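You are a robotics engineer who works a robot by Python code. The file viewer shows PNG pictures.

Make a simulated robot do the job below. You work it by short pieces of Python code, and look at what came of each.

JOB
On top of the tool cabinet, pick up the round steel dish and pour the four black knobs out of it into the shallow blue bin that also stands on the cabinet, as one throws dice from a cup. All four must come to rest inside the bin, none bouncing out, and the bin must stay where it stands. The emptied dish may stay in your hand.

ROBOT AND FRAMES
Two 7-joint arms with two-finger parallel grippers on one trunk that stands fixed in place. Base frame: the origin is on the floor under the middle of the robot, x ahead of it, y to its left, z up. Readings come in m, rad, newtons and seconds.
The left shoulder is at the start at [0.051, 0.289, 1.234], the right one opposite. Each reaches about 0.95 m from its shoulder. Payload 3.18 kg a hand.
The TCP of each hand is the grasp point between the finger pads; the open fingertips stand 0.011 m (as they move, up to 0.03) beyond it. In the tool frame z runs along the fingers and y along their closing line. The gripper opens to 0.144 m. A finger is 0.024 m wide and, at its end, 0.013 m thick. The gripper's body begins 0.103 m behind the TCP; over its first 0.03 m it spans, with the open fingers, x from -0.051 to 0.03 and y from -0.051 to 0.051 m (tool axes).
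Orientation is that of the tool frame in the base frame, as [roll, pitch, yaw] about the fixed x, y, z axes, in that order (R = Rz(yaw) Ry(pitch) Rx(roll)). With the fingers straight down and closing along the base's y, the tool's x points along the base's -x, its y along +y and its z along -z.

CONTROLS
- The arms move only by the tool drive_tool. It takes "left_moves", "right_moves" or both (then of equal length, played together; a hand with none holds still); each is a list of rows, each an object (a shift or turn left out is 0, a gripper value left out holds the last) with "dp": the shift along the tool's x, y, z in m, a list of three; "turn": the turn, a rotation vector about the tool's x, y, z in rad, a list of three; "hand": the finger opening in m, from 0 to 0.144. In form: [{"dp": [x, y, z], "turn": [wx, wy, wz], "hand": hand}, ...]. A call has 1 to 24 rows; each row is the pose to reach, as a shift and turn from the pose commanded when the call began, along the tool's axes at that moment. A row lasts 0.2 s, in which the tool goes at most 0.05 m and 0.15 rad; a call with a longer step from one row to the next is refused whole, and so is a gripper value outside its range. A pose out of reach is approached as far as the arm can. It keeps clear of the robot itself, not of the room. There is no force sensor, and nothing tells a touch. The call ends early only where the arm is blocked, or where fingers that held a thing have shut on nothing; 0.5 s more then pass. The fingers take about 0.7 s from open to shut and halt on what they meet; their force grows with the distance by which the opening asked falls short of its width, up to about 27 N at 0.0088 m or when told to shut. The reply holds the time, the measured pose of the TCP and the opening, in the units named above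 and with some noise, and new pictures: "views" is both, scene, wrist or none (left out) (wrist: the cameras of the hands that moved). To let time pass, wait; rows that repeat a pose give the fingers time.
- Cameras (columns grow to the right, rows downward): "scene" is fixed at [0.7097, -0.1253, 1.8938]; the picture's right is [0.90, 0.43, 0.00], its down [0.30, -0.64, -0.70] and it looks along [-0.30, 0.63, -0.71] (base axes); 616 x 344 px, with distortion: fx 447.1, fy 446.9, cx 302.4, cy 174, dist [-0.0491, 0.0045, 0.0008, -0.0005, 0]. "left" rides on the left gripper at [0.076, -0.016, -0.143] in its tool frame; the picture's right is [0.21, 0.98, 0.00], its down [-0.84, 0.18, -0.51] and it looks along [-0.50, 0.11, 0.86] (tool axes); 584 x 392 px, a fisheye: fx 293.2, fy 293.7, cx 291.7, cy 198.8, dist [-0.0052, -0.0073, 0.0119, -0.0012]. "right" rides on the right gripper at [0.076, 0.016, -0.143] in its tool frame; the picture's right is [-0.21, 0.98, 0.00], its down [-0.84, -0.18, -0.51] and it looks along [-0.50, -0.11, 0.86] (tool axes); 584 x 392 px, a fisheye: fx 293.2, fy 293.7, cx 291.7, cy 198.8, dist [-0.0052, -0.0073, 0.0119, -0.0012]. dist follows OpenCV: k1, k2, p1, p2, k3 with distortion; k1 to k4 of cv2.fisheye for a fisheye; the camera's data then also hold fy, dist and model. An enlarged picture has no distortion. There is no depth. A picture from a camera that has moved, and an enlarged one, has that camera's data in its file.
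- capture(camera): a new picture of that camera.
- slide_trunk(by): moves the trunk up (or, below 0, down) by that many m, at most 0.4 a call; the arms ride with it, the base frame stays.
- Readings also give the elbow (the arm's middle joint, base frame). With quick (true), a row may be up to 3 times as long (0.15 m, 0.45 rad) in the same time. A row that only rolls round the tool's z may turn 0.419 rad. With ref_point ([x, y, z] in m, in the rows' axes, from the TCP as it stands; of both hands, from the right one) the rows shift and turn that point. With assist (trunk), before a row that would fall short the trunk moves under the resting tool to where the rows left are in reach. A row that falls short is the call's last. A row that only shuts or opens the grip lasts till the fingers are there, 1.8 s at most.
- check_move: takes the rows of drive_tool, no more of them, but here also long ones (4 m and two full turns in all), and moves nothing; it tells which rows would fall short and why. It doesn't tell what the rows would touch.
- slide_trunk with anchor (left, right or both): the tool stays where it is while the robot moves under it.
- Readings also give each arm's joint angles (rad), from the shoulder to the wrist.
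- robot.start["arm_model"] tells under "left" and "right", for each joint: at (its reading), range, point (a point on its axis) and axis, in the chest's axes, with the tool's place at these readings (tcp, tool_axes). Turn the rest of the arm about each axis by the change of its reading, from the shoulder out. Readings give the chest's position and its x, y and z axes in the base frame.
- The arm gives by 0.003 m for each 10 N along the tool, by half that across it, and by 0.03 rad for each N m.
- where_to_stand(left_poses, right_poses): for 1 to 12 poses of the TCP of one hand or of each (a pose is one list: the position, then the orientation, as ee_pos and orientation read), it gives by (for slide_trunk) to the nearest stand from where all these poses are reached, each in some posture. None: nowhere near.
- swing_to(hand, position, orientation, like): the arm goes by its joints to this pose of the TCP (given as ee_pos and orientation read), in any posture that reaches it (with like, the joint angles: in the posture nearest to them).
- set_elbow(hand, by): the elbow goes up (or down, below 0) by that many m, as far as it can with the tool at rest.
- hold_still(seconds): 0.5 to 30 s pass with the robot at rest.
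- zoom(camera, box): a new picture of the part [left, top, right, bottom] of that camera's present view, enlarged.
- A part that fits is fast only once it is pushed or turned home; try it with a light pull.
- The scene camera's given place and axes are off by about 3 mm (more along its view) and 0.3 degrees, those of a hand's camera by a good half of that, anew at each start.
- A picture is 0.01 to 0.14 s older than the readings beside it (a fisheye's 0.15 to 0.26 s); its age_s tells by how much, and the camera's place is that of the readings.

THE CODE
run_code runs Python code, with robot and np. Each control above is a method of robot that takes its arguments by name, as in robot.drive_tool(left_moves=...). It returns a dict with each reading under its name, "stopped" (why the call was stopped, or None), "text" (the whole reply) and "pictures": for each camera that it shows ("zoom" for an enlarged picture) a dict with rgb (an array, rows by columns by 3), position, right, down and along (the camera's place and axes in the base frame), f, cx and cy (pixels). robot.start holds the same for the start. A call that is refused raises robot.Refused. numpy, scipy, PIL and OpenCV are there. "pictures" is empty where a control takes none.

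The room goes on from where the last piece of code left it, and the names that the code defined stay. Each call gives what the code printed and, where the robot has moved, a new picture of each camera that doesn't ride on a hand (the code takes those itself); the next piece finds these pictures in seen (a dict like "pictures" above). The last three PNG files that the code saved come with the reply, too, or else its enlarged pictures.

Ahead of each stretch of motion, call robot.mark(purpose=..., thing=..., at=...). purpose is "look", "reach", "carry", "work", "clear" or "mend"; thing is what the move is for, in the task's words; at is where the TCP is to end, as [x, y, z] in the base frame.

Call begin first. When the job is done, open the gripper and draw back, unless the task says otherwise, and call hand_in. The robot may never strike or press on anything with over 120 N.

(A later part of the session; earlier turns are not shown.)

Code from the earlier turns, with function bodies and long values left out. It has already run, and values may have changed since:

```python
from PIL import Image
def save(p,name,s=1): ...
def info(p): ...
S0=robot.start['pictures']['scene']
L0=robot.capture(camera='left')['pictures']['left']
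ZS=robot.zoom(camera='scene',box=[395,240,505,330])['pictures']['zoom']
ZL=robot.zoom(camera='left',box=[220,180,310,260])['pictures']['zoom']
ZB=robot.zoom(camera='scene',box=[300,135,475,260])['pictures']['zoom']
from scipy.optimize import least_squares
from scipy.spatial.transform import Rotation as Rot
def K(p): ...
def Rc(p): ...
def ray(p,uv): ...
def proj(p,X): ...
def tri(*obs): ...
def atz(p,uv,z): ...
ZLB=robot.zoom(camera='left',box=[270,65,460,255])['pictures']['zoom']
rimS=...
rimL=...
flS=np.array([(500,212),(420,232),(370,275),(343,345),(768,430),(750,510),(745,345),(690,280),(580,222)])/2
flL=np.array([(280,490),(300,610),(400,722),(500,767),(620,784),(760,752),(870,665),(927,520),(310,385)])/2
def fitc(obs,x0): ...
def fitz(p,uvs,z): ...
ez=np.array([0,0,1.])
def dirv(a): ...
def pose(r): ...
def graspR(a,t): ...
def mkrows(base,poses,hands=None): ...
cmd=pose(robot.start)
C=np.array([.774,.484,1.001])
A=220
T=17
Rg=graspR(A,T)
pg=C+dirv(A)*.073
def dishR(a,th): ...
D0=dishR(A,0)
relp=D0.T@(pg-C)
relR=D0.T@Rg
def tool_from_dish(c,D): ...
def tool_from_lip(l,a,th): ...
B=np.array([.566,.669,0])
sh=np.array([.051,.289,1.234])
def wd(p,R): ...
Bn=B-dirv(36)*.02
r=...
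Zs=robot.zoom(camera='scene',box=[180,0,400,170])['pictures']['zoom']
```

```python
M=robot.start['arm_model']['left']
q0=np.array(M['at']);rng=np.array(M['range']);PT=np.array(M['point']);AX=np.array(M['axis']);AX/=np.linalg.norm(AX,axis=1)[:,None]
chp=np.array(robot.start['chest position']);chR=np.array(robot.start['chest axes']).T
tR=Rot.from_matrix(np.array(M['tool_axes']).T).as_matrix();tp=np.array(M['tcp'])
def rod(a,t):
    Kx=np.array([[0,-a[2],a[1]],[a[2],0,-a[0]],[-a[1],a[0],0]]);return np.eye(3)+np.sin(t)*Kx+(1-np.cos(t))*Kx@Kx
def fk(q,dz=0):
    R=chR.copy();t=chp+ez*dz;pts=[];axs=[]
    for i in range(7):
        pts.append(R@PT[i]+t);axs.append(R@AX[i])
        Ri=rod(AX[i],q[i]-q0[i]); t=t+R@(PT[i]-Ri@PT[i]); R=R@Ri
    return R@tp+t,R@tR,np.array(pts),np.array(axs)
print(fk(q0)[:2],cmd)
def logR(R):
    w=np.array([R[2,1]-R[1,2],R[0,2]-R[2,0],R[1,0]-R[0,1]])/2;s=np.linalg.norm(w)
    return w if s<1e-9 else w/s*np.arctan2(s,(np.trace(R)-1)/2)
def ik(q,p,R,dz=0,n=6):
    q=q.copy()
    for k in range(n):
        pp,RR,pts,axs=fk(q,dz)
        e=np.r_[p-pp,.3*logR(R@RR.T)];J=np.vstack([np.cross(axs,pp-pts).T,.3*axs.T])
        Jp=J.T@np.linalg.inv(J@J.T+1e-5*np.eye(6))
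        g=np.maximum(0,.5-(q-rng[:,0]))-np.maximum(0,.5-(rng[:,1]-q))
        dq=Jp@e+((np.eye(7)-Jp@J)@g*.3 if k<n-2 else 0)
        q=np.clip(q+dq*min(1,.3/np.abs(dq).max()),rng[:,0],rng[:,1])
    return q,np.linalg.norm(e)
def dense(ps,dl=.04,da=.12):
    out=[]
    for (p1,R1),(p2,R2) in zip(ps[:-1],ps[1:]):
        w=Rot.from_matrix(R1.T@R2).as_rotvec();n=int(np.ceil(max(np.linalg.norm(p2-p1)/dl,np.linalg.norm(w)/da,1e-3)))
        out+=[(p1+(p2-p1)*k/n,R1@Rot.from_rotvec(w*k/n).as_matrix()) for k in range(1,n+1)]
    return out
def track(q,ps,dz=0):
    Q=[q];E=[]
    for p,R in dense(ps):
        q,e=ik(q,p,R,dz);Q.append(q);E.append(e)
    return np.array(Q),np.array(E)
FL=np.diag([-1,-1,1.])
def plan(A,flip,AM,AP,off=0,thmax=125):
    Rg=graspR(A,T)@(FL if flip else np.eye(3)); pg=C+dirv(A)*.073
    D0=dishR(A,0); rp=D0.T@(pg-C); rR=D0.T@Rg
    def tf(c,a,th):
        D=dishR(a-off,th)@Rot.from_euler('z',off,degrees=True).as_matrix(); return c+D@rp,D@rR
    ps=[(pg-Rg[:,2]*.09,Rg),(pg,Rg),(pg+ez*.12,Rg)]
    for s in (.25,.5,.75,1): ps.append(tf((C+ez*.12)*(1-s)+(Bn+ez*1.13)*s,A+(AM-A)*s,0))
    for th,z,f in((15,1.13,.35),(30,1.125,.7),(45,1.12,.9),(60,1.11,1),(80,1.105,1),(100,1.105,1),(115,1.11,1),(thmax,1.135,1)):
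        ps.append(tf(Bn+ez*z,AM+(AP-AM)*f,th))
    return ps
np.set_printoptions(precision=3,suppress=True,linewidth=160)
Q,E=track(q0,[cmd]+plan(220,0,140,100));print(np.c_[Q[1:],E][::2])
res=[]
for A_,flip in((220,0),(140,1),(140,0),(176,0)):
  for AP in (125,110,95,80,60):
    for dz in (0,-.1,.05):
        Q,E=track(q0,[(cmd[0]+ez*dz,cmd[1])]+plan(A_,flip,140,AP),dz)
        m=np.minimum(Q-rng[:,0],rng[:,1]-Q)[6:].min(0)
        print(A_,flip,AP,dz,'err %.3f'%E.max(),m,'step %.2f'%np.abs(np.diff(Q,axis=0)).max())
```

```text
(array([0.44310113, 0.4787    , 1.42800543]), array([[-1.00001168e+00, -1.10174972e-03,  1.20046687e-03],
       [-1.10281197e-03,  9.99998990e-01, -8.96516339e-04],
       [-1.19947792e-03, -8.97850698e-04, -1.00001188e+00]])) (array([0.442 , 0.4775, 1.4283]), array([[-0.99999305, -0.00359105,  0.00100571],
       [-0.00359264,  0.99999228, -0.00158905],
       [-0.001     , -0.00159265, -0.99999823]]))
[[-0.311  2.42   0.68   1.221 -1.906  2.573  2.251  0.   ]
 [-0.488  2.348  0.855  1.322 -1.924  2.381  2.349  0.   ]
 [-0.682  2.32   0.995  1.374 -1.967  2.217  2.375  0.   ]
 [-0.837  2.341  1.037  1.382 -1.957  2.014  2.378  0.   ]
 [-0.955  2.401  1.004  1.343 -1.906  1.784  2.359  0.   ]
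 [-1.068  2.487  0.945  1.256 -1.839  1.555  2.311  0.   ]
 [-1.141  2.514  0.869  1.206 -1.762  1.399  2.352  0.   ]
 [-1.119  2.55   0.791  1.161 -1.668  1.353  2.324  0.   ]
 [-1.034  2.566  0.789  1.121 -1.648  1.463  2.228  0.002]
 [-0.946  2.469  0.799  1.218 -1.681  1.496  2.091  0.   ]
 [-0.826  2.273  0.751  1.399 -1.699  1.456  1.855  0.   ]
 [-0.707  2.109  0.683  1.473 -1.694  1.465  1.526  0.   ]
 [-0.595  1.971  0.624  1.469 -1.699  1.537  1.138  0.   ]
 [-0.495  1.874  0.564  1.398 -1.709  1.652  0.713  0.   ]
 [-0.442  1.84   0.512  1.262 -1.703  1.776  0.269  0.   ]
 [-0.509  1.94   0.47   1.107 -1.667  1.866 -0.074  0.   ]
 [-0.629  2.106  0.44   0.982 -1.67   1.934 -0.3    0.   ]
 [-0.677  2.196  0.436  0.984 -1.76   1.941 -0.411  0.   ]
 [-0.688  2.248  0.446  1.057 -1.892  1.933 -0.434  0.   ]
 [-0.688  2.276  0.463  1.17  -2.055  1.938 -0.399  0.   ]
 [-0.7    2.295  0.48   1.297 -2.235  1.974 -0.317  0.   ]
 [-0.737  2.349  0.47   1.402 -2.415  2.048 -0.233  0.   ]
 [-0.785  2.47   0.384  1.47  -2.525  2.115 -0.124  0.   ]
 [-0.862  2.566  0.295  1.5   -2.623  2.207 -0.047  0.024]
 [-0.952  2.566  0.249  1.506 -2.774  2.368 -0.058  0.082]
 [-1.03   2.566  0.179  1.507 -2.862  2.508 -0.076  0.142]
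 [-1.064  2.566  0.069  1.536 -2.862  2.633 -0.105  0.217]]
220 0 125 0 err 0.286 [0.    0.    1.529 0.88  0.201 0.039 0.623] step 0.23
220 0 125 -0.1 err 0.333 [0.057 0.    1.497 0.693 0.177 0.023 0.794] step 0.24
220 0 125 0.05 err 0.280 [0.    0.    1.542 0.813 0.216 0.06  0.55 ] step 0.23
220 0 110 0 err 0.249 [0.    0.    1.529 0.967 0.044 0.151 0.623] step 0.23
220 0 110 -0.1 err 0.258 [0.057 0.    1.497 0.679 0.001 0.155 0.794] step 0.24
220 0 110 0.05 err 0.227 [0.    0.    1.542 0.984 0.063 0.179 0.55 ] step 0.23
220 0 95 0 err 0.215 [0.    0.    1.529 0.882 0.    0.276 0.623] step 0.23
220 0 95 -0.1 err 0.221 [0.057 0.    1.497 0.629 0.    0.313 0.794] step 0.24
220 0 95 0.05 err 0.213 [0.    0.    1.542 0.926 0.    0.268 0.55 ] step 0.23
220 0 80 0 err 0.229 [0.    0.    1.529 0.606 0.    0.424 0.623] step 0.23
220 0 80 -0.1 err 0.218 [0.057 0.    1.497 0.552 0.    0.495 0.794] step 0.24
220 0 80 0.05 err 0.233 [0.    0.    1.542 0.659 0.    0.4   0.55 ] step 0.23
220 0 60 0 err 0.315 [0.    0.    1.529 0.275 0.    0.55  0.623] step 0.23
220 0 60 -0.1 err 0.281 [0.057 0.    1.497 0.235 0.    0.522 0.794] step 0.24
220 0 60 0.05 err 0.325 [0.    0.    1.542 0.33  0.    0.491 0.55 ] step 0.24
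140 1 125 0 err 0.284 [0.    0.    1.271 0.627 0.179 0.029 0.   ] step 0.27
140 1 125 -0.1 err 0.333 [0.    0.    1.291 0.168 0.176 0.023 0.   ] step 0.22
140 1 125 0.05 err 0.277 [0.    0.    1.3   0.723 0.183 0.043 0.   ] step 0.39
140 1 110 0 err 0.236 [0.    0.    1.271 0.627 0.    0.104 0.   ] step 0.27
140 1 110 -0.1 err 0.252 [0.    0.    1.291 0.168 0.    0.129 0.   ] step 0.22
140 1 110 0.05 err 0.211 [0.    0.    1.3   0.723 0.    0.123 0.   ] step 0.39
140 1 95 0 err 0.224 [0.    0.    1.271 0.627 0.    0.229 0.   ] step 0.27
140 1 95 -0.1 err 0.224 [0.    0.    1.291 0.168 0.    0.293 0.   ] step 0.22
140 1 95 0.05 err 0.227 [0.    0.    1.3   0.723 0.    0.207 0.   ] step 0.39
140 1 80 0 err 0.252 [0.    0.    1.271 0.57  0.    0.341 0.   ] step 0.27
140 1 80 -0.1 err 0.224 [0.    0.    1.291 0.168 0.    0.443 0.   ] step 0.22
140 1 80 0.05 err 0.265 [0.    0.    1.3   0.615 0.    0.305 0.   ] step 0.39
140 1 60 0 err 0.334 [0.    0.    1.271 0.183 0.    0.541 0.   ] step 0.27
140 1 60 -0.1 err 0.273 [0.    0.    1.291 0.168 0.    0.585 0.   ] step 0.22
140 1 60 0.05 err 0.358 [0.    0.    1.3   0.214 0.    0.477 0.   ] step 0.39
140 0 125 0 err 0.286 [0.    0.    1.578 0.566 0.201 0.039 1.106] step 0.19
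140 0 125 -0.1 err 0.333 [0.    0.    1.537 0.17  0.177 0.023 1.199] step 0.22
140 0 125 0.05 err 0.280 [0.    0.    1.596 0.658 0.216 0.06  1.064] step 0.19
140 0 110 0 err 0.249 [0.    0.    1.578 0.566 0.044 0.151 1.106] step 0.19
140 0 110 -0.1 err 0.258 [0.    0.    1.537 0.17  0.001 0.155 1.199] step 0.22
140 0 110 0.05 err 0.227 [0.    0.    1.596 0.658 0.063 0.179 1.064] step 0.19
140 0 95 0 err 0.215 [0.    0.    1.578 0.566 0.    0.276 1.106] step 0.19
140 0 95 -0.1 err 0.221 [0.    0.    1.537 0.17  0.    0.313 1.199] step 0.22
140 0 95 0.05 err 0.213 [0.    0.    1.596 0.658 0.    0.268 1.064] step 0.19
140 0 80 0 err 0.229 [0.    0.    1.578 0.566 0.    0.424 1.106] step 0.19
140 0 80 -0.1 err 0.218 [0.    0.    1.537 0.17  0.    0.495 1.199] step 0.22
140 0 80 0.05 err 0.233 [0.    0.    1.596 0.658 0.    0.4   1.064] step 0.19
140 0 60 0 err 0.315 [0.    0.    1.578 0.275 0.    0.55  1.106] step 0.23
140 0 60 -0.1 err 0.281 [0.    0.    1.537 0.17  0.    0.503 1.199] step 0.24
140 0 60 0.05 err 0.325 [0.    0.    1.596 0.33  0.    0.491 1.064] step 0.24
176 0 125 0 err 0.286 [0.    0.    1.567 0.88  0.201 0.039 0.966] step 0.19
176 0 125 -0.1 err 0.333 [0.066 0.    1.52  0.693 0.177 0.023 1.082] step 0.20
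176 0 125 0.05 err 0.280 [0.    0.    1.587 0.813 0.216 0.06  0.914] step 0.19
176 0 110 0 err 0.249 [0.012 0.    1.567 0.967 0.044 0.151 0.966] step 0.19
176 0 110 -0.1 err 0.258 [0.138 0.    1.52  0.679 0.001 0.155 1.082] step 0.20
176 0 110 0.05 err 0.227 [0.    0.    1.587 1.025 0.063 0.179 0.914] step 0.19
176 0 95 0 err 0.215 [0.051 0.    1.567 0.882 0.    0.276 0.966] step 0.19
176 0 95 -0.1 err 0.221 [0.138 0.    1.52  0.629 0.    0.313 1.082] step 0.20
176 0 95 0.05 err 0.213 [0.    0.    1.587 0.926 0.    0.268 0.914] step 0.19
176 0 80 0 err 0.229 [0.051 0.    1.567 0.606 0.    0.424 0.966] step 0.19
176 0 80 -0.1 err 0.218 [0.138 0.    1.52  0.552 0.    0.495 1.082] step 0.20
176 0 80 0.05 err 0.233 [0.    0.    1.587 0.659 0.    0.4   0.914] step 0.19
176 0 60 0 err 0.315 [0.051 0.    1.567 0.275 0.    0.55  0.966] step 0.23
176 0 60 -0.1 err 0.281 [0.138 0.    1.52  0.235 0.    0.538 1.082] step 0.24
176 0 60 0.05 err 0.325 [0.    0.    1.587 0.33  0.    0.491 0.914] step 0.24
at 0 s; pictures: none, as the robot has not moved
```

```python
def vert(obs):
    A_=[];b=[]
    for p,uv in obs:
        o,d=ray(p,uv);n=np.array([-d[1],d[0]]);n/=np.linalg.norm(n);A_.append(n);b.append(n@o[:2])
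    return np.linalg.lstsq(np.array(A_),np.array(b),rcond=None)[0]
far=vert([(Zs,(835/2,450/2)),(L0,(540,102))]);print('far post',far)
for uv in [(402,500),(472,500),(355,50),(428,50)]:
    o,d=ray(Zs,np.array(uv)/2); s=np.linalg.solve(np.c_[d[:2],dirv(45.4)[:2]],far-o[:2]); print('near post',o+d*s[0])
# static feasibility over joint-3 sweep
def ikfix(q,p,R,dz,j=2,n=30):
    q=q.copy();idx=[i for i in range(7) if i!=j]
    for k in range(n):
        pp,RR,pts,axs=fk(q,dz)
        e=np.r_[p-pp,.3*logR(R@RR.T)]
        if np.linalg.norm(e)<2e-4: break
        J=np.vstack([np.cross(axs,pp-pts).T,.3*axs.T])[:,idx]
        dq=J.T@np.linalg.solve(J@J.T+1e-5*np.eye(6),e); q[idx]+=dq*min(1,.5/np.abs(dq).max())
    return q,np.linalg.norm(e)
rs=np.random.RandomState(0)
def sols(p,R,dz=0,N=60):
    out=[]
    for k in range(N):
        q=np.array([-.5,2.3,rs.uniform(-1.5,1.5),1.5,rs.uniform(-3,3),rs.uniform(-2.5,2.5),rs.uniform(-3,3)])
        q,e=ikfix(q,p,R,dz); q=(q+np.pi)%(2*np.pi)-np.pi
        if e<1e-3 and q[1]>1.57 and q[3]>0: out.append(np.r_[q,np.minimum(q-rng[:,0],rng[:,1]-q)[:6].min(),fk(q,dz)[2][3]])
    return np.array(out)
for AP in (100,80,60,36,15,-5,-25):
    p,R=tool_from_dish(Bn+ez*1.12,dishR(AP,120)); s=sols(p,R)
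    print('AP',AP,'wrist',p-R[:,2]*.251)
    for sg in (1,-1):
        t=s[s[:,5]*sg>0]
        if len(t): print('  ',t[np.argmax(t[:,7])])
```

```text
far post [0.277 1.163]
near post [-0.01   0.872  0.921]
near post [0.033 0.915 0.904]
near post [-0.003  0.878  1.32 ]
near post [0.033 0.915 1.312]
AP 100 wrist [0.599 0.38  1.127]
   [-1.082  2.724  0.26   1.454  3.011  2.792 -0.386 -0.159  0.363  0.429  1.363]
   [-1.075  2.748  0.228  1.454  2.298 -2.718 -1.119 -0.182  0.365  0.422  1.366]
AP 80 wrist [0.501 0.38  1.127]
   [-0.93   2.574  0.233  1.853  2.756  2.705 -0.187 -0.008  0.32   0.479  1.394]
   [-0.912  2.653  0.157  1.853  1.875 -2.549 -1.088 -0.087  0.327  0.456  1.406]
AP 60 wrist [0.409 0.414 1.127]
   [-0.809  2.207  0.231  2.133  2.202  2.621 -0.315  0.242  0.234  0.578  1.364]
   [-0.827  2.166  0.273  2.133  1.193 -2.634 -1.332  0.228  0.228  0.586  1.354]
AP 36 wrist [0.322 0.492 1.127]
   [-0.213  1.934 -0.379  2.264  2.122  1.857  0.135  0.25   0.105  0.634  1.343]
   [-0.202  1.925 -0.384  2.264  0.152 -1.85  -1.841  0.249  0.104  0.635  1.34 ]
AP 15 wrist [0.278 0.584 1.127]
   [-0.034  2.103 -0.792  2.155  1.829  1.511  0.798  0.359  0.08   0.614  1.398]
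   [ 0.069  2.056 -0.84   2.155 -0.477 -1.439 -1.539  0.359  0.063  0.622  1.384]
AP -5 wrist [0.27  0.682 1.127]
   [ 0.173  2.031 -0.991  1.888  1.324  1.286  1.359  0.535  0.045  0.627  1.373]
   [ 0.633  1.94  -1.249  1.888 -1.323 -1.02  -1.163  0.625 -0.001  0.639  1.323]
AP -25 wrist [0.295 0.776 1.127]
   [ 0.23   1.87  -0.944  1.502  0.711  1.382  1.871  0.695  0.051  0.645  1.319]
   [ 0.184  1.881 -0.92   1.502 -1.617 -1.403 -0.487  0.685  0.055  0.643  1.323]
at 0 s; pictures: none, as the robot has not moved
```

```python
for AM in (250,270,285):
  for AP in (310,320,330,345):
    ps=plan(220,0,AM,AP,thmax=130)
    Q,E=track(q0,[cmd]+ps)
    n0=len(dense([cmd]+ps[:3]))
    m=np.minimum(Q-rng[:,0],rng[:,1]-Q)[n0+2:].min(0)
    print(AM,AP,'err %.3f'%E[n0:].max(),m,'step %.2f'%np.abs(np.diff(Q,axis=0)).max(),'wd %.2f'%max(wd(*q) for q in ps),Q[-1])
    print('    ',robot.check_move(left_moves=mkrows(cmd,ps))['text'])
```

```text
250 310 err 0.064 [0.    0.125 1.799 0.693 0.823 0.376 0.016] step 0.17 wd 0.68 [-1.152  1.932  0.167  0.728  0.335  2.486  1.709]
     left hand would fall short: row 15 (row 15: joint 1 at its end (1 is at the shoulder); short by 0.01 m and 0.14 rad; another posture of the arm reaches the last pose; with assist the robot looks for a place from which the rows are in reach)
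250 320 err 0.070 [0.253 0.125 1.785 0.867 0.823 0.898 0.   ] step 0.23 wd 0.64 [ 0.252  1.556 -0.685  1.081  0.187  1.715  2.118]
     every row is in reach
250 330 err 0.146 [0.253 0.125 1.477 0.867 0.823 0.893 0.   ] step 0.60 wd 0.64 [ 0.486  1.71  -1.089  1.35   0.533  1.551  1.903]
     left hand would fall short: row 10, 11, 12, 13, 14, 15 (row 10: joint 1, 7 at its end (1 is at the shoulder); short by 0.016 m and 0.332 rad; another posture of the arm reaches the last pose; with assist the robot looks for a place from which the rows are in reach)
250 345 err 0.299 [0.    0.125 1.356 0.776 0.823 0.882 0.   ] step 0.54 wd 0.64 [-0.625  1.01   0.754  1.672 -0.024  0.712  2.494]
     left hand would fall short: row 9, 10, 11, 12, 13, 14, 15 (row 9: joint 1, 7 at its end (1 is at the shoulder); short by 0.008 m and 0.157 rad; another posture of the arm reaches the last pose; with assist the robot looks for a place from which the rows are in reach)
270 310 err 0.064 [0.    0.089 1.716 0.693 0.825 0.376 0.005] step 0.17 wd 0.68 [-1.152  1.932  0.167  0.728  0.335  2.486  1.709]
     left hand would fall short: row 15 (row 15: joint 1 at its end (1 is at the shoulder); short by 0.01 m and 0.14 rad; another posture of the arm reaches the last pose; with assist the robot looks for a place from which the rows are in reach)
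270 320 err 0.079 [0.233 0.089 1.7   0.975 0.825 0.85  0.   ] step 0.20 wd 0.64 [ 0.329  1.557 -0.765  1.081  0.189  1.717  2.116]
     left hand would fall short: row 10, 11, 12, 13 (row 10: joint 1, 7 at its end (1 is at the shoulder); short by 0.011 m and 0.209 rad; another posture of the arm reaches the last pose; with assist the robot looks for a place from which the rows are in reach)
270 330 err 0.177 [0.233 0.089 1.505 0.969 0.825 0.844 0.   ] step 0.22 wd 0.64 [-0.553  1.21   0.587  1.349 -0.104  1.201  2.46 ]
     left hand would fall short: row 9, 10, 11, 12, 13, 14, 15 (row 9: joint 1, 7 at its end (1 is at the shoulder); short by 0.002 m and 0.07 rad; another posture of the arm reaches the last pose; with assist the robot looks for a place from which the rows are in reach)
270 345 err 0.299 [0.    0.089 1.249 0.773 0.825 0.831 0.   ] step 0.51 wd 0.65 [-0.625  1.01   0.754  1.672 -0.023  0.713  2.493]
     left hand would fall short: row 9, 10, 11, 12, 13, 14, 15 (row 9: joint 1, 7 at its end (1 is at the shoulder); short by 0.015 m and 0.279 rad; another posture of the arm reaches the last pose; with assist the robot looks for a place from which the rows are in reach)
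285 310 err 0.064 [0.    0.04  1.633 0.693 0.797 0.376 0.   ] step 0.18 wd 0.68 [-1.152  1.932  0.167  0.728  0.335  2.486  1.709]
     left hand would fall short: row 15 (row 15: joint 1 at its end (1 is at the shoulder); short by 0.01 m and 0.14 rad; another posture of the arm reaches the last pose; with assist the robot looks for a place from which the rows are in reach)
285 320 err 0.088 [0.193 0.04  1.584 0.971 0.797 0.804 0.   ] step 0.14 wd 0.64 [-0.205  1.334  0.168  1.08  -0.18   1.564  2.397]
     left hand would fall short: row 10, 11, 12, 13, 14 (row 10: joint 1, 7 at its end (1 is at the shoulder); short by 0.014 m and 0.297 rad; another posture of the arm reaches the last pose; with assist the robot looks for a place from which the rows are in reach)
285 330 err 0.178 [0.179 0.04  1.414 0.966 0.797 0.793 0.   ] step 0.21 wd 0.64 [-0.553  1.21   0.588  1.349 -0.104  1.201  2.46 ]
     left hand would fall short: row 9, 10, 11, 12, 13, 14, 15 (row 9: joint 1, 7 at its end (1 is at the shoulder); short by 0.009 m and 0.175 rad; another posture of the arm reaches the last pose; with assist the robot looks for a place from which the rows are in reach)
285 345 err 0.299 [0.    0.04  1.006 0.768 0.797 0.774 0.   ] step 0.51 wd 0.65 [-0.626  1.01   0.754  1.672 -0.023  0.713  2.493]
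     left hand would fall short: row 9, 10, 11, 12, 13, 14, 15 (row 9: joint 1, 7 at its end (1 is at the shoulder); short by 0.019 m and 0.349 rad; another posture of the arm reaches the last pose; with assist the robot looks for a place from which the rows are in reach)
at 0 s; pictures: scene
```

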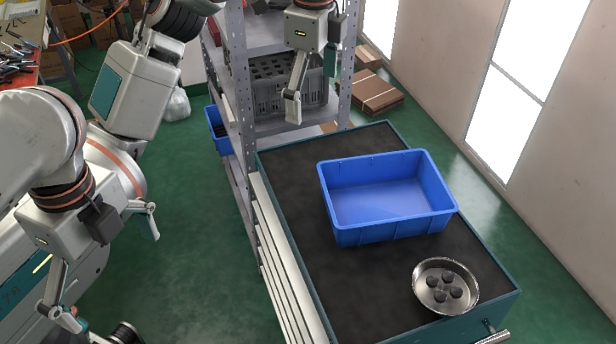

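```python
from scipy.interpolate import PchipInterpolator as PC
def dishD(a,th,off): return dishR(a-off,th)@Rot.from_euler('z',off,degrees=True).as_matrix()
Bp=B-dirv(36)*.025-dirv(126)*.005
def pourpose(th,off,aa):
    z=PC([0,30,60,90,115,130],[1.135,1.12,1.10,1.095,1.105,1.14])(th)
    a=PC([0,30,60,90,115,130],aa)(th)
    return Bp+ez*z,dishD(a,th,off)
def plan2(off,aa):
    ps=[(pg-Rg[:,2]*.09,Rg),(pg,Rg),(pg+ez*.12,Rg)]
    for s in (.25,.5,.75,1): ps.append(tool_from_dish((C+ez*.12)*(1-s)+(Bp+ez*1.135)*s,dishR(A+(aa[0]-A)*s,0)))
    for th in (15,30,45,60,75,90,102,115,130): ps.append(tool_from_dish(*pourpose(th,off,aa)))
    return ps
for off,aa in ((0,[250,268,290,313,328,332]),(-15,[250,268,286,304,315,319]),(-25,[250,268,284,298,307,310]),(-15,[245,260,278,298,313,319])):
    ps=plan2(off,aa);Q,E=track(q0,[cmd]+ps);n0=len(dense([cmd]+ps[:3]))
    m=np.minimum(Q-rng[:,0],rng[:,1]-Q)[n0+2:].min(0)
    print(off,aa,'err %.3f'%E[n0:].max(),m,'step %.2f'%np.abs(np.diff(Q,axis=0)).max(),'wd %.2f'%max(wd(*q) for q in ps),Q[-1])
    print('    ',robot.check_move(left_moves=mkrows(cmd,ps))['text'])
for A_,T_ in((220,17),(220,12),(220,22),(212,17)):
  for d in([0,0,0],[0,0,-.02],[.01,-.01,-.01],[.02,-.02,-.03]):
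    R_=graspR(A_,T_);p_=C+dirv(A_)*.073+np.array(d)
    print(A_,T_,d,robot.check_move(left_moves=mkrows(cmd,[(p_-R_[:,2]*.09,R_),(p_,R_),(p_+ez*.06,R_),(p_+ez*.12,R_)]))['text'][:130])
```

```text
0 [250, 268, 290, 313, 328, 332] err 0.000 [0.255 0.123 1.798 0.719 0.82  0.78  0.137] step 0.14 wd 0.67 [-0.581  1.161  0.657  1.435 -0.117  1.097  2.505]
     every row is in reach
-15 [250, 268, 286, 304, 315, 319] err 0.000 [0.255 0.123 1.66  0.856 0.82  0.971 0.071] step 0.14 wd 0.63 [-0.506  0.965  0.74   1.639 -0.29   0.841  2.466]
     every row is in reach
-25 [250, 268, 284, 298, 307, 310] err 0.000 [0.255 0.123 1.595 0.768 0.82  1.003 0.011] step 0.15 wd 0.63 [-0.426  0.838  0.756  1.745 -0.459  0.723  2.454]
     every row is in reach
-15 [245, 260, 278, 298, 313, 319] err 0.000 [0.259 0.132 1.712 0.822 0.822 0.95  0.242] step 0.14 wd 0.63 [-0.505  0.964  0.74   1.639 -0.293  0.841  2.468]
     every row is in reach
220 17 [0, 0, 0] every row is in reach
220 17 [0, 0, -0.02] left hand would fall short: row 2 (row 2: joint 1, 2 at its end (1 is at the shoulder); short by 0.01 m and 0.0 rad; another postu
220 17 [0.01, -0.01, -0.01] left hand would fall short: row 2, 3 (row 2: joint 1, 2 at its end (1 is at the shoulder); short by 0.03 m and 0.0 rad; another po
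220 17 [0.02, -0.02, -0.03] left hand would fall short: row 2, 3, 4 (row 2: joint 1, 2 at its end (1 is at the shoulder); short by 0.076 m and 0.0 rad; anothe
220 12 [0, 0, 0] left hand would fall short: row 2 (row 2: joint 1, 2 at its end (1 is at the shoulder); short by 0.023 m and 0.0 rad; another post
220 12 [0, 0, -0.02] left hand would fall short: row 2, 3 (row 2: joint 1, 2 at its end (1 is at the shoulder); short by 0.035 m and 0.0 rad; another p
220 12 [0.01, -0.01, -0.01] left hand would fall short: row 2, 3, 4 (row 2: joint 1, 2 at its end (1 is at the shoulder); short by 0.068 m and 0.0 rad; anothe
220 12 [0.02, -0.02, -0.03] left hand would fall short: row 1, 2, 3, 4 (row 1: joint 1, 2 at its end (1 is at the shoulder); short by 0.017 m and 0.035 rad; a
220 22 [0, 0, 0] every row is in reach
220 22 [0, 0, -0.02] every row is in reach
220 22 [0.01, -0.01, -0.01] left hand would fall short: row 2 (row 2: joint 1, 2 at its end (1 is at the shoulder); short by 0.01 m and 0.0 rad; another postu
220 22 [0.02, -0.02, -0.03] left hand would fall short: row 2, 3 (row 2: joint 1, 2 at its end (1 is at the shoulder); short by 0.051 m and 0.0 rad; another p
212 17 [0, 0, 0] every row is in reach
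212 17 [0, 0, -0.02] every row is in reach
212 17 [0.01, -0.01, -0.01] every row is in reach
212 17 [0.02, -0.02, -0.03] left hand would fall short: row 2, 3 (row 2: joint 1, 2 at its end (1 is at the shoulder); short by 0.032 m and 0.0 rad; another p
at 0 s; pictures: scene
```

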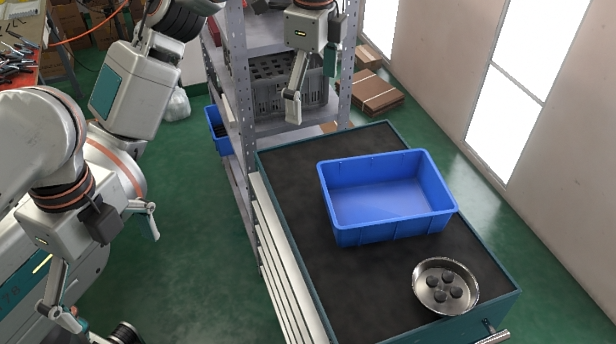

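```python
A=212;T=18
Rg=graspR(A,T); pg=C+dirv(A)*.073
def slerp(R1,R2,s): return R1@Rot.from_rotvec(Rot.from_matrix(R1.T@R2).as_rotvec()*s).as_matrix()
def ease(n,a=.25):
    t=np.linspace(0,1,1001);v=np.minimum(1,np.minimum(t,1-t)/a);s=np.cumsum(v);s/=s[-1];return np.interp(np.arange(1,n+1)/n,t,s)
def steps(ps):
    ps=[cmd]+ps
    return max(np.linalg.norm(b[0]-a[0]) for a,b in zip(ps,ps[1:])),max(Rot.from_matrix(a[1].T@b[1]).magnitude() for a,b in zip(ps,ps[1:]))
def go(ps,hands=None,views='wrist'):
    global cmd,last
    last=robot.drive_tool(left_moves=mkrows(cmd,ps,hands),views=views);print(last['text'])
    cmd=ps[-1];p,R=pose(last);print('err',p-cmd[0],Rot.from_matrix(R@cmd[1].T).as_rotvec(),'stopped',last['stopped'])
    return last
pre=pg-Rg[:,2]*.075
P0=cmd[0];P1=pre-Rg[:,2]*.12
ps=[((1-s)**2*P0+2*s*(1-s)*P1+s*s*pre,slerp(cmd[1],Rg,s)) for s in ease(18)]
hands=[.1438+(.028-.1438)*min(1,s/.85) for s in ease(18)]
print(steps(ps))
chk=robot.check_move(left_moves=mkrows(cmd,plan2(-12,[245,260,279,300,315,321])))['text'];print(chk)
assert chk.startswith('every') and steps(ps)[0]<.05
robot.mark(purpose='reach',thing='round steel dish',at=pg.tolist())
go(ps,hands)
L1=robot.capture(camera='left')['pictures']['left'];save(L1,'l.png',2)
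ZS1=robot.zoom(camera='scene',box=[360,215,510,325])['pictures']['zoom'];save(ZS1,'zs.png',2)
```

```text
(np.float64(0.04232640280950357), 0.07848566789518428)
every row is in reach
clock: 4.2
left_ee_pos: [0.6919, 0.4339, 1.0717]
left_orientation: [2.827, 0.004, 2.126]
left_gripper_width: 0.0285
left_joint angles: [-1.1, 2.395, 0.998, 1.335, -1.897, 1.503, 2.215]
left_elbow: [0.3094, 0.5164, 1.3465]
right_ee_pos: [0.3374, 0.0562, 1.3716]
right_orientation: [3.14, 0.0, 3.139]
right_gripper_width: 0.1435
right_joint angles: [2.454, 0.003, -1.491, 1.307, -1.56, 2.304, -2.525]
right_elbow: [0.2794, -0.2604, 1.5164]
left joints allow a turn about the tool's z of: [5.236, -0.698]
trunk travel left (down, up): [-0.313, 0.056]
chest position: [0.0313, 0.0006, 1.2339]
chest axes: [[1.0, 0.0, -0.005], [0.0, 1.0, 0.0], [0.005, 0.0, 1.0]]
err [-0.001  0.001 -0.001] [-0.003 -0.002 -0.003] stopped None
at 4 s; pictures: scene, l.png, zs.png
```

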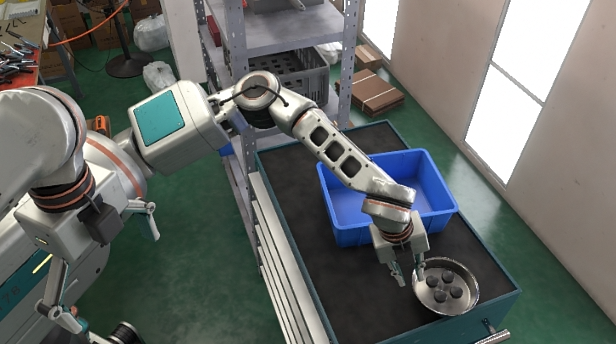

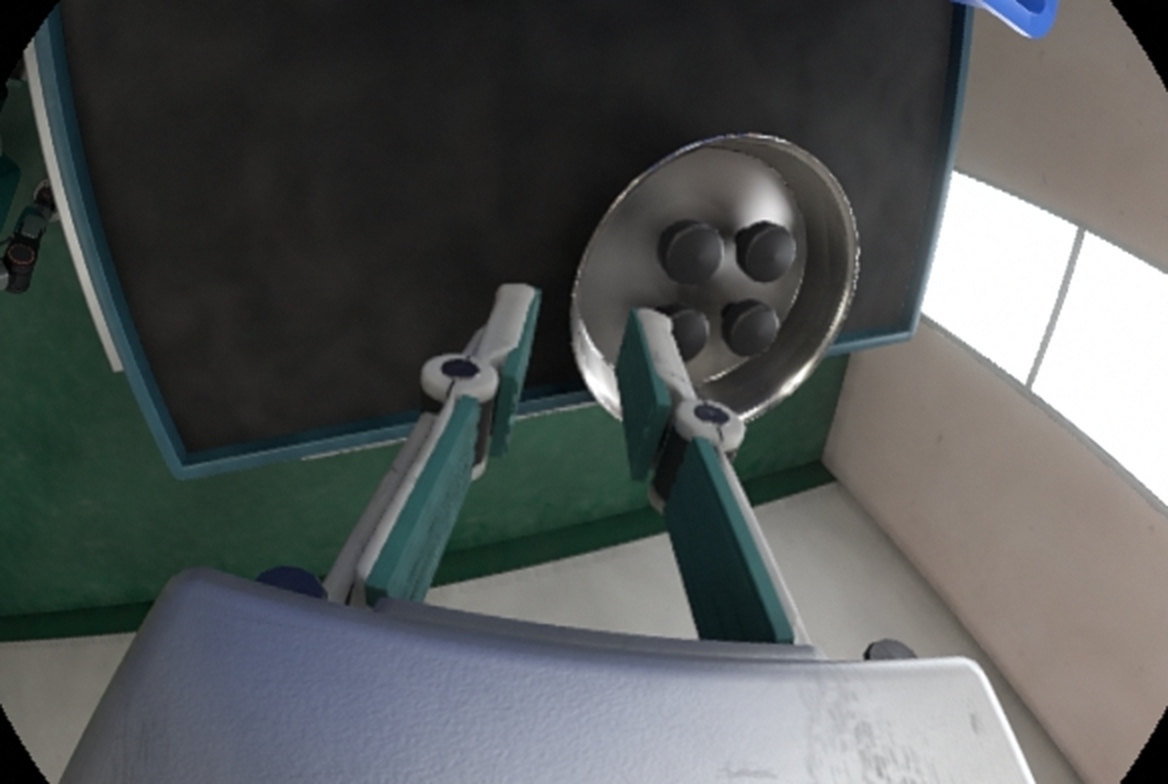

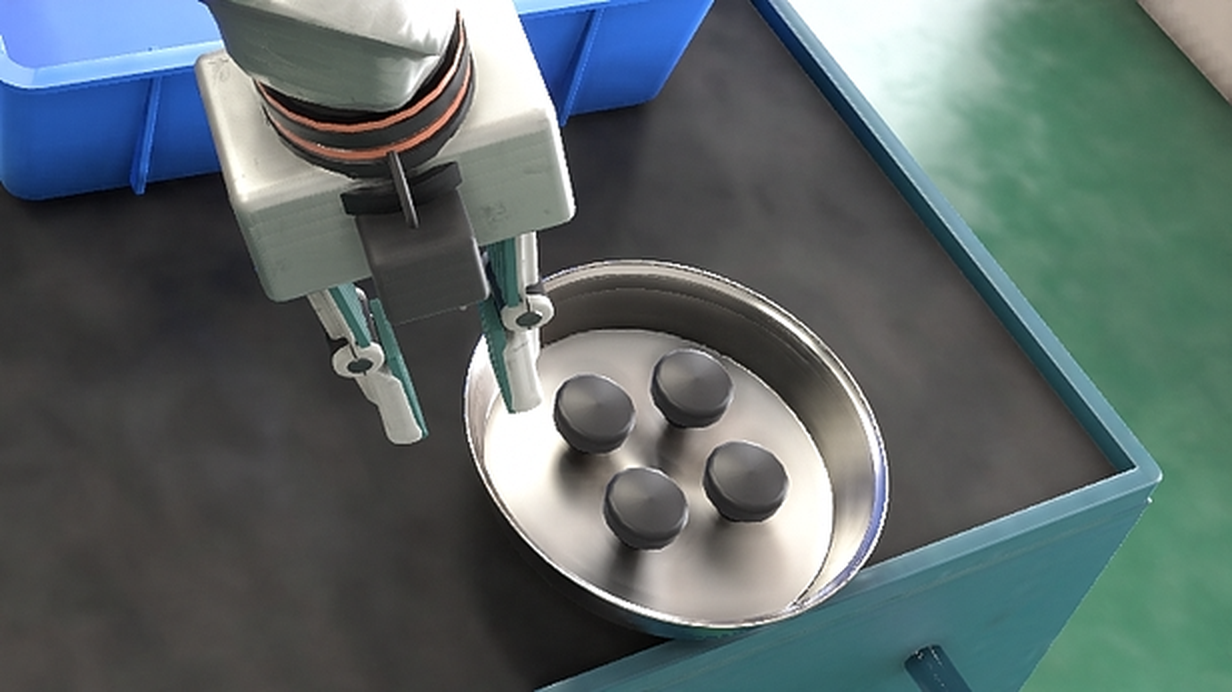

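```python
ZL1=robot.zoom(camera='left',box=[245,50,435,240])['pictures']['zoom'];print(info(ZL1))
from PIL import ImageDraw
def circ(c,r,D=np.eye(3),n=72): return np.array([c+D@dirv(a)*r for a in np.linspace(0,360,n,endpoint=False)])
def overlay(p,name,sets,s=2):
    im=Image.fromarray(p['rgb'].astype(np.uint8));im=im.resize((im.width*s,im.height*s),Image.LANCZOS);d=ImageDraw.Draw(im)
    for X,col in sets:
        for u,v in (proj(p,X)+.5)*s-.5: d.ellipse([u-1.5,v-1.5,u+1.5,v+1.5],fill=col)
    im.save(name)
overlay(ZL1,'zl.png',[(circ(C,.0753),'red'),(circ(np.array([.774,.484,.971]),.0635),'yellow')])
```

```text
{'position': array([0.6  , 0.467, 1.202]), 'right': array([0.68 , 0.668, 0.302]), 'down': array([ 0.454, -0.707,  0.542]), 'along': array([ 0.576, -0.231, -0.784]), 'f': 760.0, 'cx': 133.9, 'cy': 466.3, 'age_s': 0.242}
at 4 s; pictures: zl.png
```

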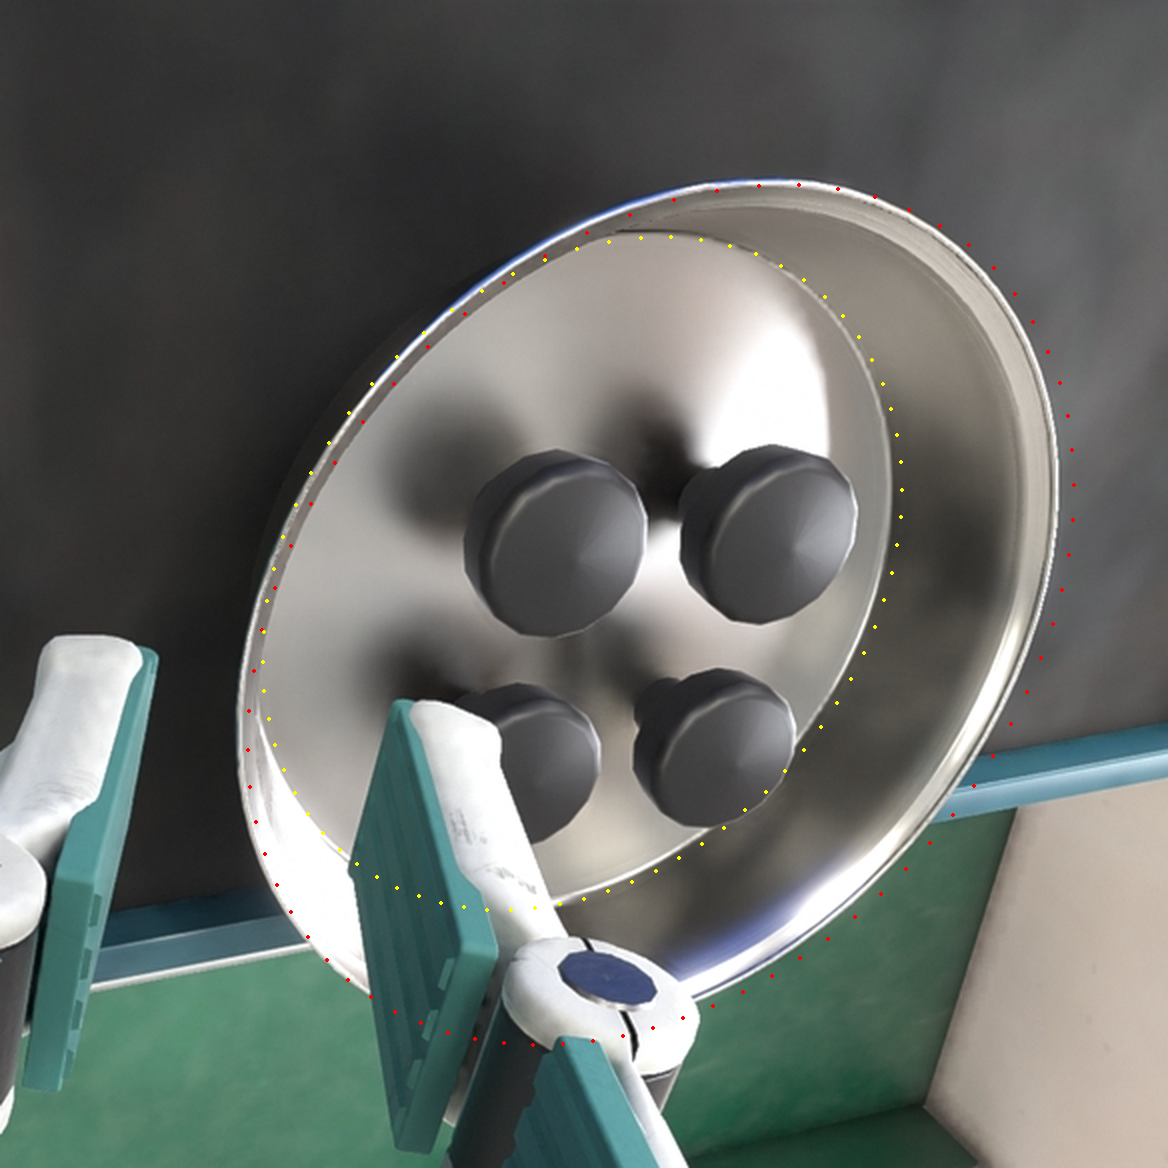

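```python
rim1=np.array([(780,179),(650,195),(520,256),(400,357),(300,496),(245,650),(240,780),(275,900),(340,980),(720,990),(850,908),(960,787),(1035,630),(1058,490),(1035,345),(970,250),(880,197)])/2
fl1=np.array([(660,231),(760,253),(845,330),(891,470),(870,620),(810,728),(680,847),(580,895),(320,838),(268,750)])/2
print('rim',fitc([(ZL1,rim1),(ZL,rimL)],[.775,.485,1,.08]),fitc([(ZL1,rim1),(ZS,rimS)],[.775,.485,1,.08]))
print('floor',fitc([(ZL1,fl1),(ZL,flL)],[.775,.485,1,.08]),fitc([(ZL1,fl1),(ZS,flS)],[.775,.485,1,.08]))
for z in(.996,1.0,1.004): print(z,fitz(ZL1,rim1,z),fitz(ZL,rimL,z),fitz(ZS,rimS,z))
for z in(.965,.969,.973): print(z,fitz(ZL1,fl1,z),fitz(ZL,flL,z),fitz(ZS,flS,z))
p,R=pose(last)
def intool(pic,uv,ax,val):
    o,d=ray(pic,uv);o=R.T@(o-p);d=R.T@d;return o+d*(val-o[ax])/d[ax]
for uv in [(158,652),(393,703),(50,637),(498,730)]: print('tip -x side',intool(ZL1,np.array(uv)/2,0,-.012)*1000,'+x side',intool(ZL1,np.array(uv)/2,0,.012)*1000)
for uv in [(393,703),(349,870),(458,945),(395,1148)]: print('pad',intool(ZL1,np.array(uv)/2,1,.01425)*1000)
print(intool(ZL1,np.array((349,870))/2,0,-.012)*1000)
for uv in [(428,436),(509,413)]: print('scene tip',intool(ZS1,np.array(uv)/2,0,-.012)*1000,intool(ZS1,np.array(uv)/2,2,.03)*1000)
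print(tri((ZL1,(349/2,870/2)),(ZS1,(509/2,413/2))),p+R@np.array([-.012,.01425,.03]))
for a,b,c in [((238,153),(315,238),(578,560)),((298,138),(369,316),(793,546)),((331,195),(280,356),(738,758))]:
    print('knob',tri((ZL1,np.array(c)/2),(ZL,b)),tri((ZL1,np.array(c)/2),(ZS,a)))
```

```text
rim (array([0.774, 0.483, 0.999, 0.076]), np.float64(0.0006)) (array([0.775, 0.487, 0.999, 0.076]), np.float64(0.0031))
floor (array([0.775, 0.483, 0.968, 0.064]), np.float64(0.0009)) (array([0.777, 0.486, 0.967, 0.065]), np.float64(0.0033))
0.996 (array([0.775, 0.484, 0.077]), np.float64(0.0003)) (array([0.776, 0.483, 0.076]), np.float64(0.0004)) (array([0.778, 0.492, 0.076]), np.float64(0.0003))
1.0 (array([0.772, 0.483, 0.075]), np.float64(0.0003)) (array([0.773, 0.483, 0.075]), np.float64(0.0004)) (array([0.778, 0.49 , 0.076]), np.float64(0.0003))
1.004 (array([0.769, 0.483, 0.074]), np.float64(0.0003)) (array([0.77 , 0.483, 0.075]), np.float64(0.0004)) (array([0.778, 0.487, 0.075]), np.float64(0.0003))
0.965 (array([0.776, 0.484, 0.065]), np.float64(0.0003)) (array([0.778, 0.482, 0.064]), np.float64(0.0006)) (array([0.779, 0.494, 0.064]), np.float64(0.0003))
0.969 (array([0.773, 0.483, 0.064]), np.float64(0.0003)) (array([0.775, 0.482, 0.063]), np.float64(0.0006)) (array([0.779, 0.492, 0.064]), np.float64(0.0003))
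0.973 (array([0.77 , 0.483, 0.063]), np.float64(0.0003)) (array([0.773, 0.482, 0.063]), np.float64(0.0006)) (array([0.779, 0.489, 0.064]), np.float64(0.0003))
tip -x side [-12.    -16.376  93.389] +x side [ 12.    -16.509  29.07 ]
tip -x side [-12.     22.953  91.77 ] +x side [12.    12.111 27.892]
tip -x side [-12.    -33.695  90.381] +x side [ 12.    -29.113  26.882]
tip -x side [-12.     40.553  89.137] +x side [12.    24.919 25.976]
pad [ 7.265 14.25  40.496]
pad [-17.032  14.25   39.421]
pad [ 11.414  14.25  -26.674]
pad [-11.315  14.25  -27.552]
[-12.     12.569  29.578]
scene tip [-12.     -9.584  27.028] [-10.417  -9.576  30.   ]
scene tip [-12.     19.211  26.049] [-9.893 19.349 30.   ]
(array([0.718, 0.437, 1.049]), [0.0035, 0.0035]) [0.718 0.436 1.048]
knob (array([0.726, 0.483, 1.024]), [0.0001, 0.0001]) (array([0.747, 0.488, 0.997]), [0.0029, 0.0029])
knob (array([0.769, 0.51 , 1.004]), [0.0005, 0.0005]) (array([0.778, 0.515, 0.996]), [0.0029, 0.0029])
knob (array([0.799, 0.481, 0.998]), [0.0011, 0.0011]) (array([0.805, 0.485, 0.995]), [0.0028, 0.0028])
at 4 s; pictures: none, as the robot has not moved
```

```python
C=np.array([.7748,.4843,.9995]); pg=C+dirv(A)*.0743+ez*.0015
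P0=cmd[0]
ps=[(P0+(pg-P0)*s,Rg) for s in (.12,.38,.66,.87,.97,1)]+[(pg,Rg)]
hands=[.028,.028,.024,.024,.024,.024,0]
chk=robot.check_move(left_moves=mkrows(cmd,ps))['text'];print(chk);assert chk.startswith('every')
robot.mark(purpose='reach',thing='round steel dish',at=pg.tolist())
go(ps,hands)
L2=robot.capture(camera='left')['pictures']['left']
Ccam=np.array([.7732,.483,.999])
overlay(L2,'l.png',[(circ(Ccam,.0757),'red')])
ZS2=robot.zoom(camera='scene',box=[360,215,510,325])['pictures']['zoom'];save(ZS2,'zs.png',2)
```

```text
every row is in reach
clock: 6.7
left_ee_pos: [0.7128, 0.4461, 1.0015]
left_orientation: [2.827, 0.0, 2.125]
left_gripper_width: 0.0041
left_joint angles: [-1.164, 2.47, 0.838, 1.239, -1.737, 1.269, 2.26]
left_elbow: [0.3326, 0.4942, 1.3304]
right_ee_pos: [0.3375, 0.0562, 1.3716]
right_orientation: [3.14, 0.0, 3.139]
right_gripper_width: 0.1435
right_joint angles: [2.454, 0.003, -1.491, 1.306, -1.56, 2.304, -2.527]
right_elbow: [0.2794, -0.2604, 1.5164]
left joints allow a turn about the tool's z of: [5.236, -0.698]
trunk travel left (down, up): [-0.313, 0.056]
chest position: [0.0314, 0.0006, 1.2338]
chest axes: [[1.0, 0.0, -0.0051], [0.0, 1.0, 0.0], [0.0051, 0.0, 1.0]]
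err [0.001 0.001 0.   ] [ 0.    -0.    -0.004] stopped None
at 7 s; pictures: scene, l.png, zs.png
```

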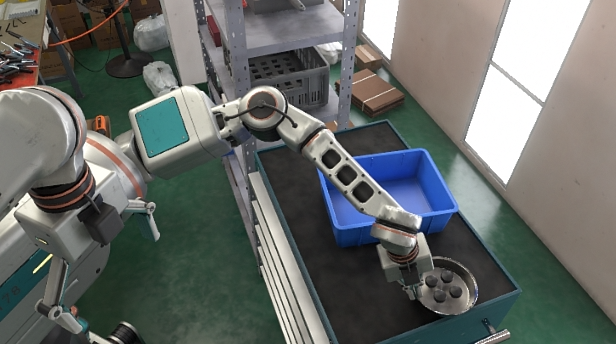

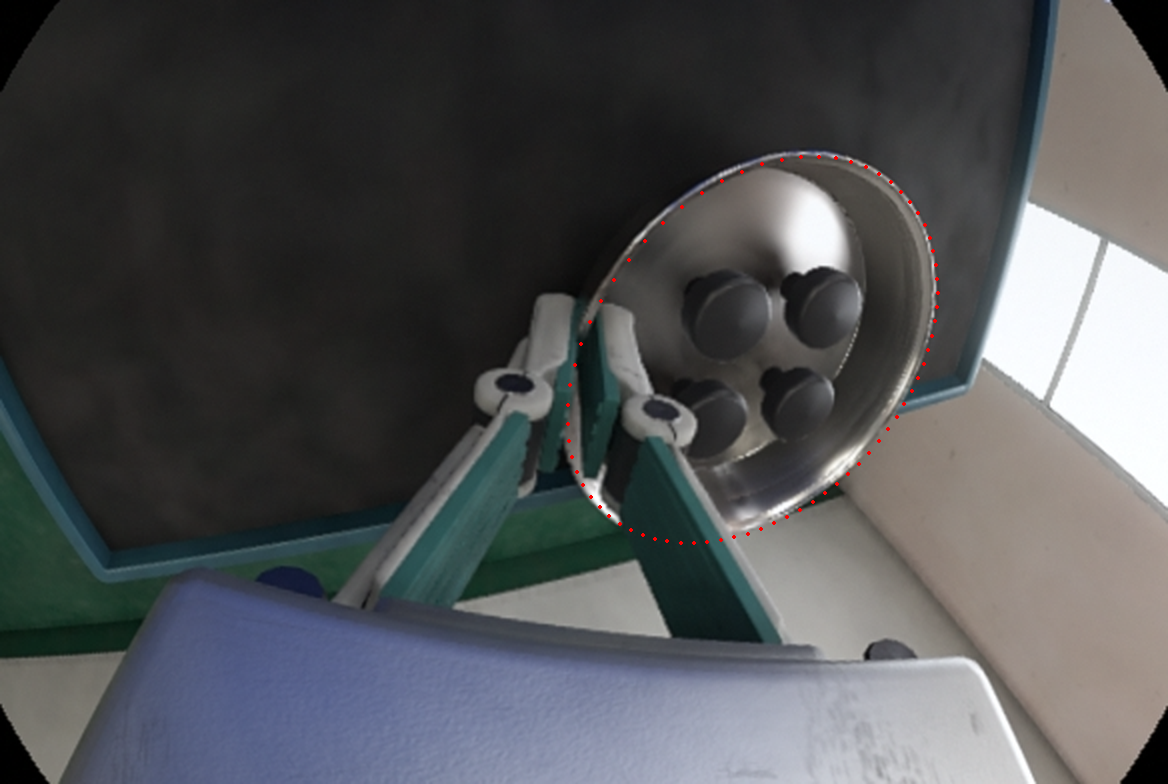

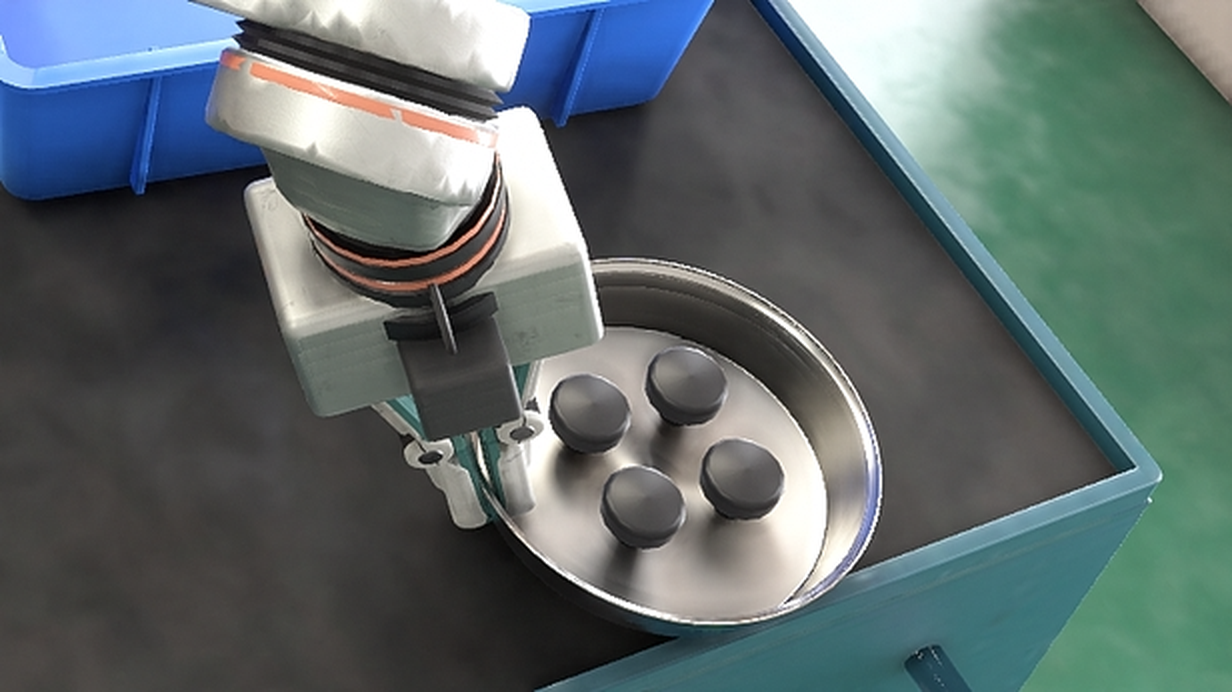

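```python
D0=dishR(A,0); C=C+dirv(A)*.0005; relp=D0.T@(pg-C); relR=D0.T@Rg
p,R=pose(last); rim_tool=(circ(Ccam,.0757)-p)@R
P0=cmd[0];P1=P0+ez*.09;P2=P0+ez*.12+dirv(143)*.015
ps=[((1-s)**2*P0+2*s*(1-s)*P1+s*s*P2,Rg) for s in ease(9,.45)]
print(steps(ps))
chk=robot.check_move(left_moves=mkrows(cmd,ps))['text'];print(chk);assert chk.startswith('every')
robot.mark(purpose='carry',thing='round steel dish',at=tool_from_dish(Bp+ez*1.135,dishR(245,0))[0].tolist())
go(ps)
L3=robot.capture(camera='left')['pictures']['left'];p,R=pose(last)
overlay(L3,'l.png',[(p+rim_tool@R.T,'red')])
ZS3=robot.zoom(camera='scene',box=[300,140,540,330])['pictures']['zoom'];save(ZS3,'zs.png',2)
```

```text
(np.float64(0.024963318073698348), 0.0)
every row is in reach
clock: 9.0
left_ee_pos: [0.7016, 0.4535, 1.1213]
left_orientation: [2.825, -0.005, 2.126]
left_gripper_width: 0.0041
left_joint angles: [-0.955, 2.475, 0.808, 1.223, -1.693, 1.477, 2.093]
left_elbow: [0.306, 0.4974, 1.388]
right_ee_pos: [0.3379, 0.0566, 1.3715]
right_orientation: [3.14, 0.0, 3.139]
right_gripper_width: 0.1435
right_joint angles: [2.454, 0.003, -1.491, 1.306, -1.56, 2.304, -2.527]
right_elbow: [0.2794, -0.2604, 1.5164]
left joints allow a turn about the tool's z of: [5.061, -0.873]
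trunk travel left (down, up): [-0.313, 0.056]
chest position: [0.0318, 0.0009, 1.2337]
chest axes: [[1.0, 0.0, -0.0055], [0.0, 1.0, -0.0003], [0.0055, 0.0003, 1.0]]
err [ 0.002 -0.     0.   ] [ 0.006  0.001 -0.003] stopped None
at 9 s; pictures: scene, l.png, zs.png
```

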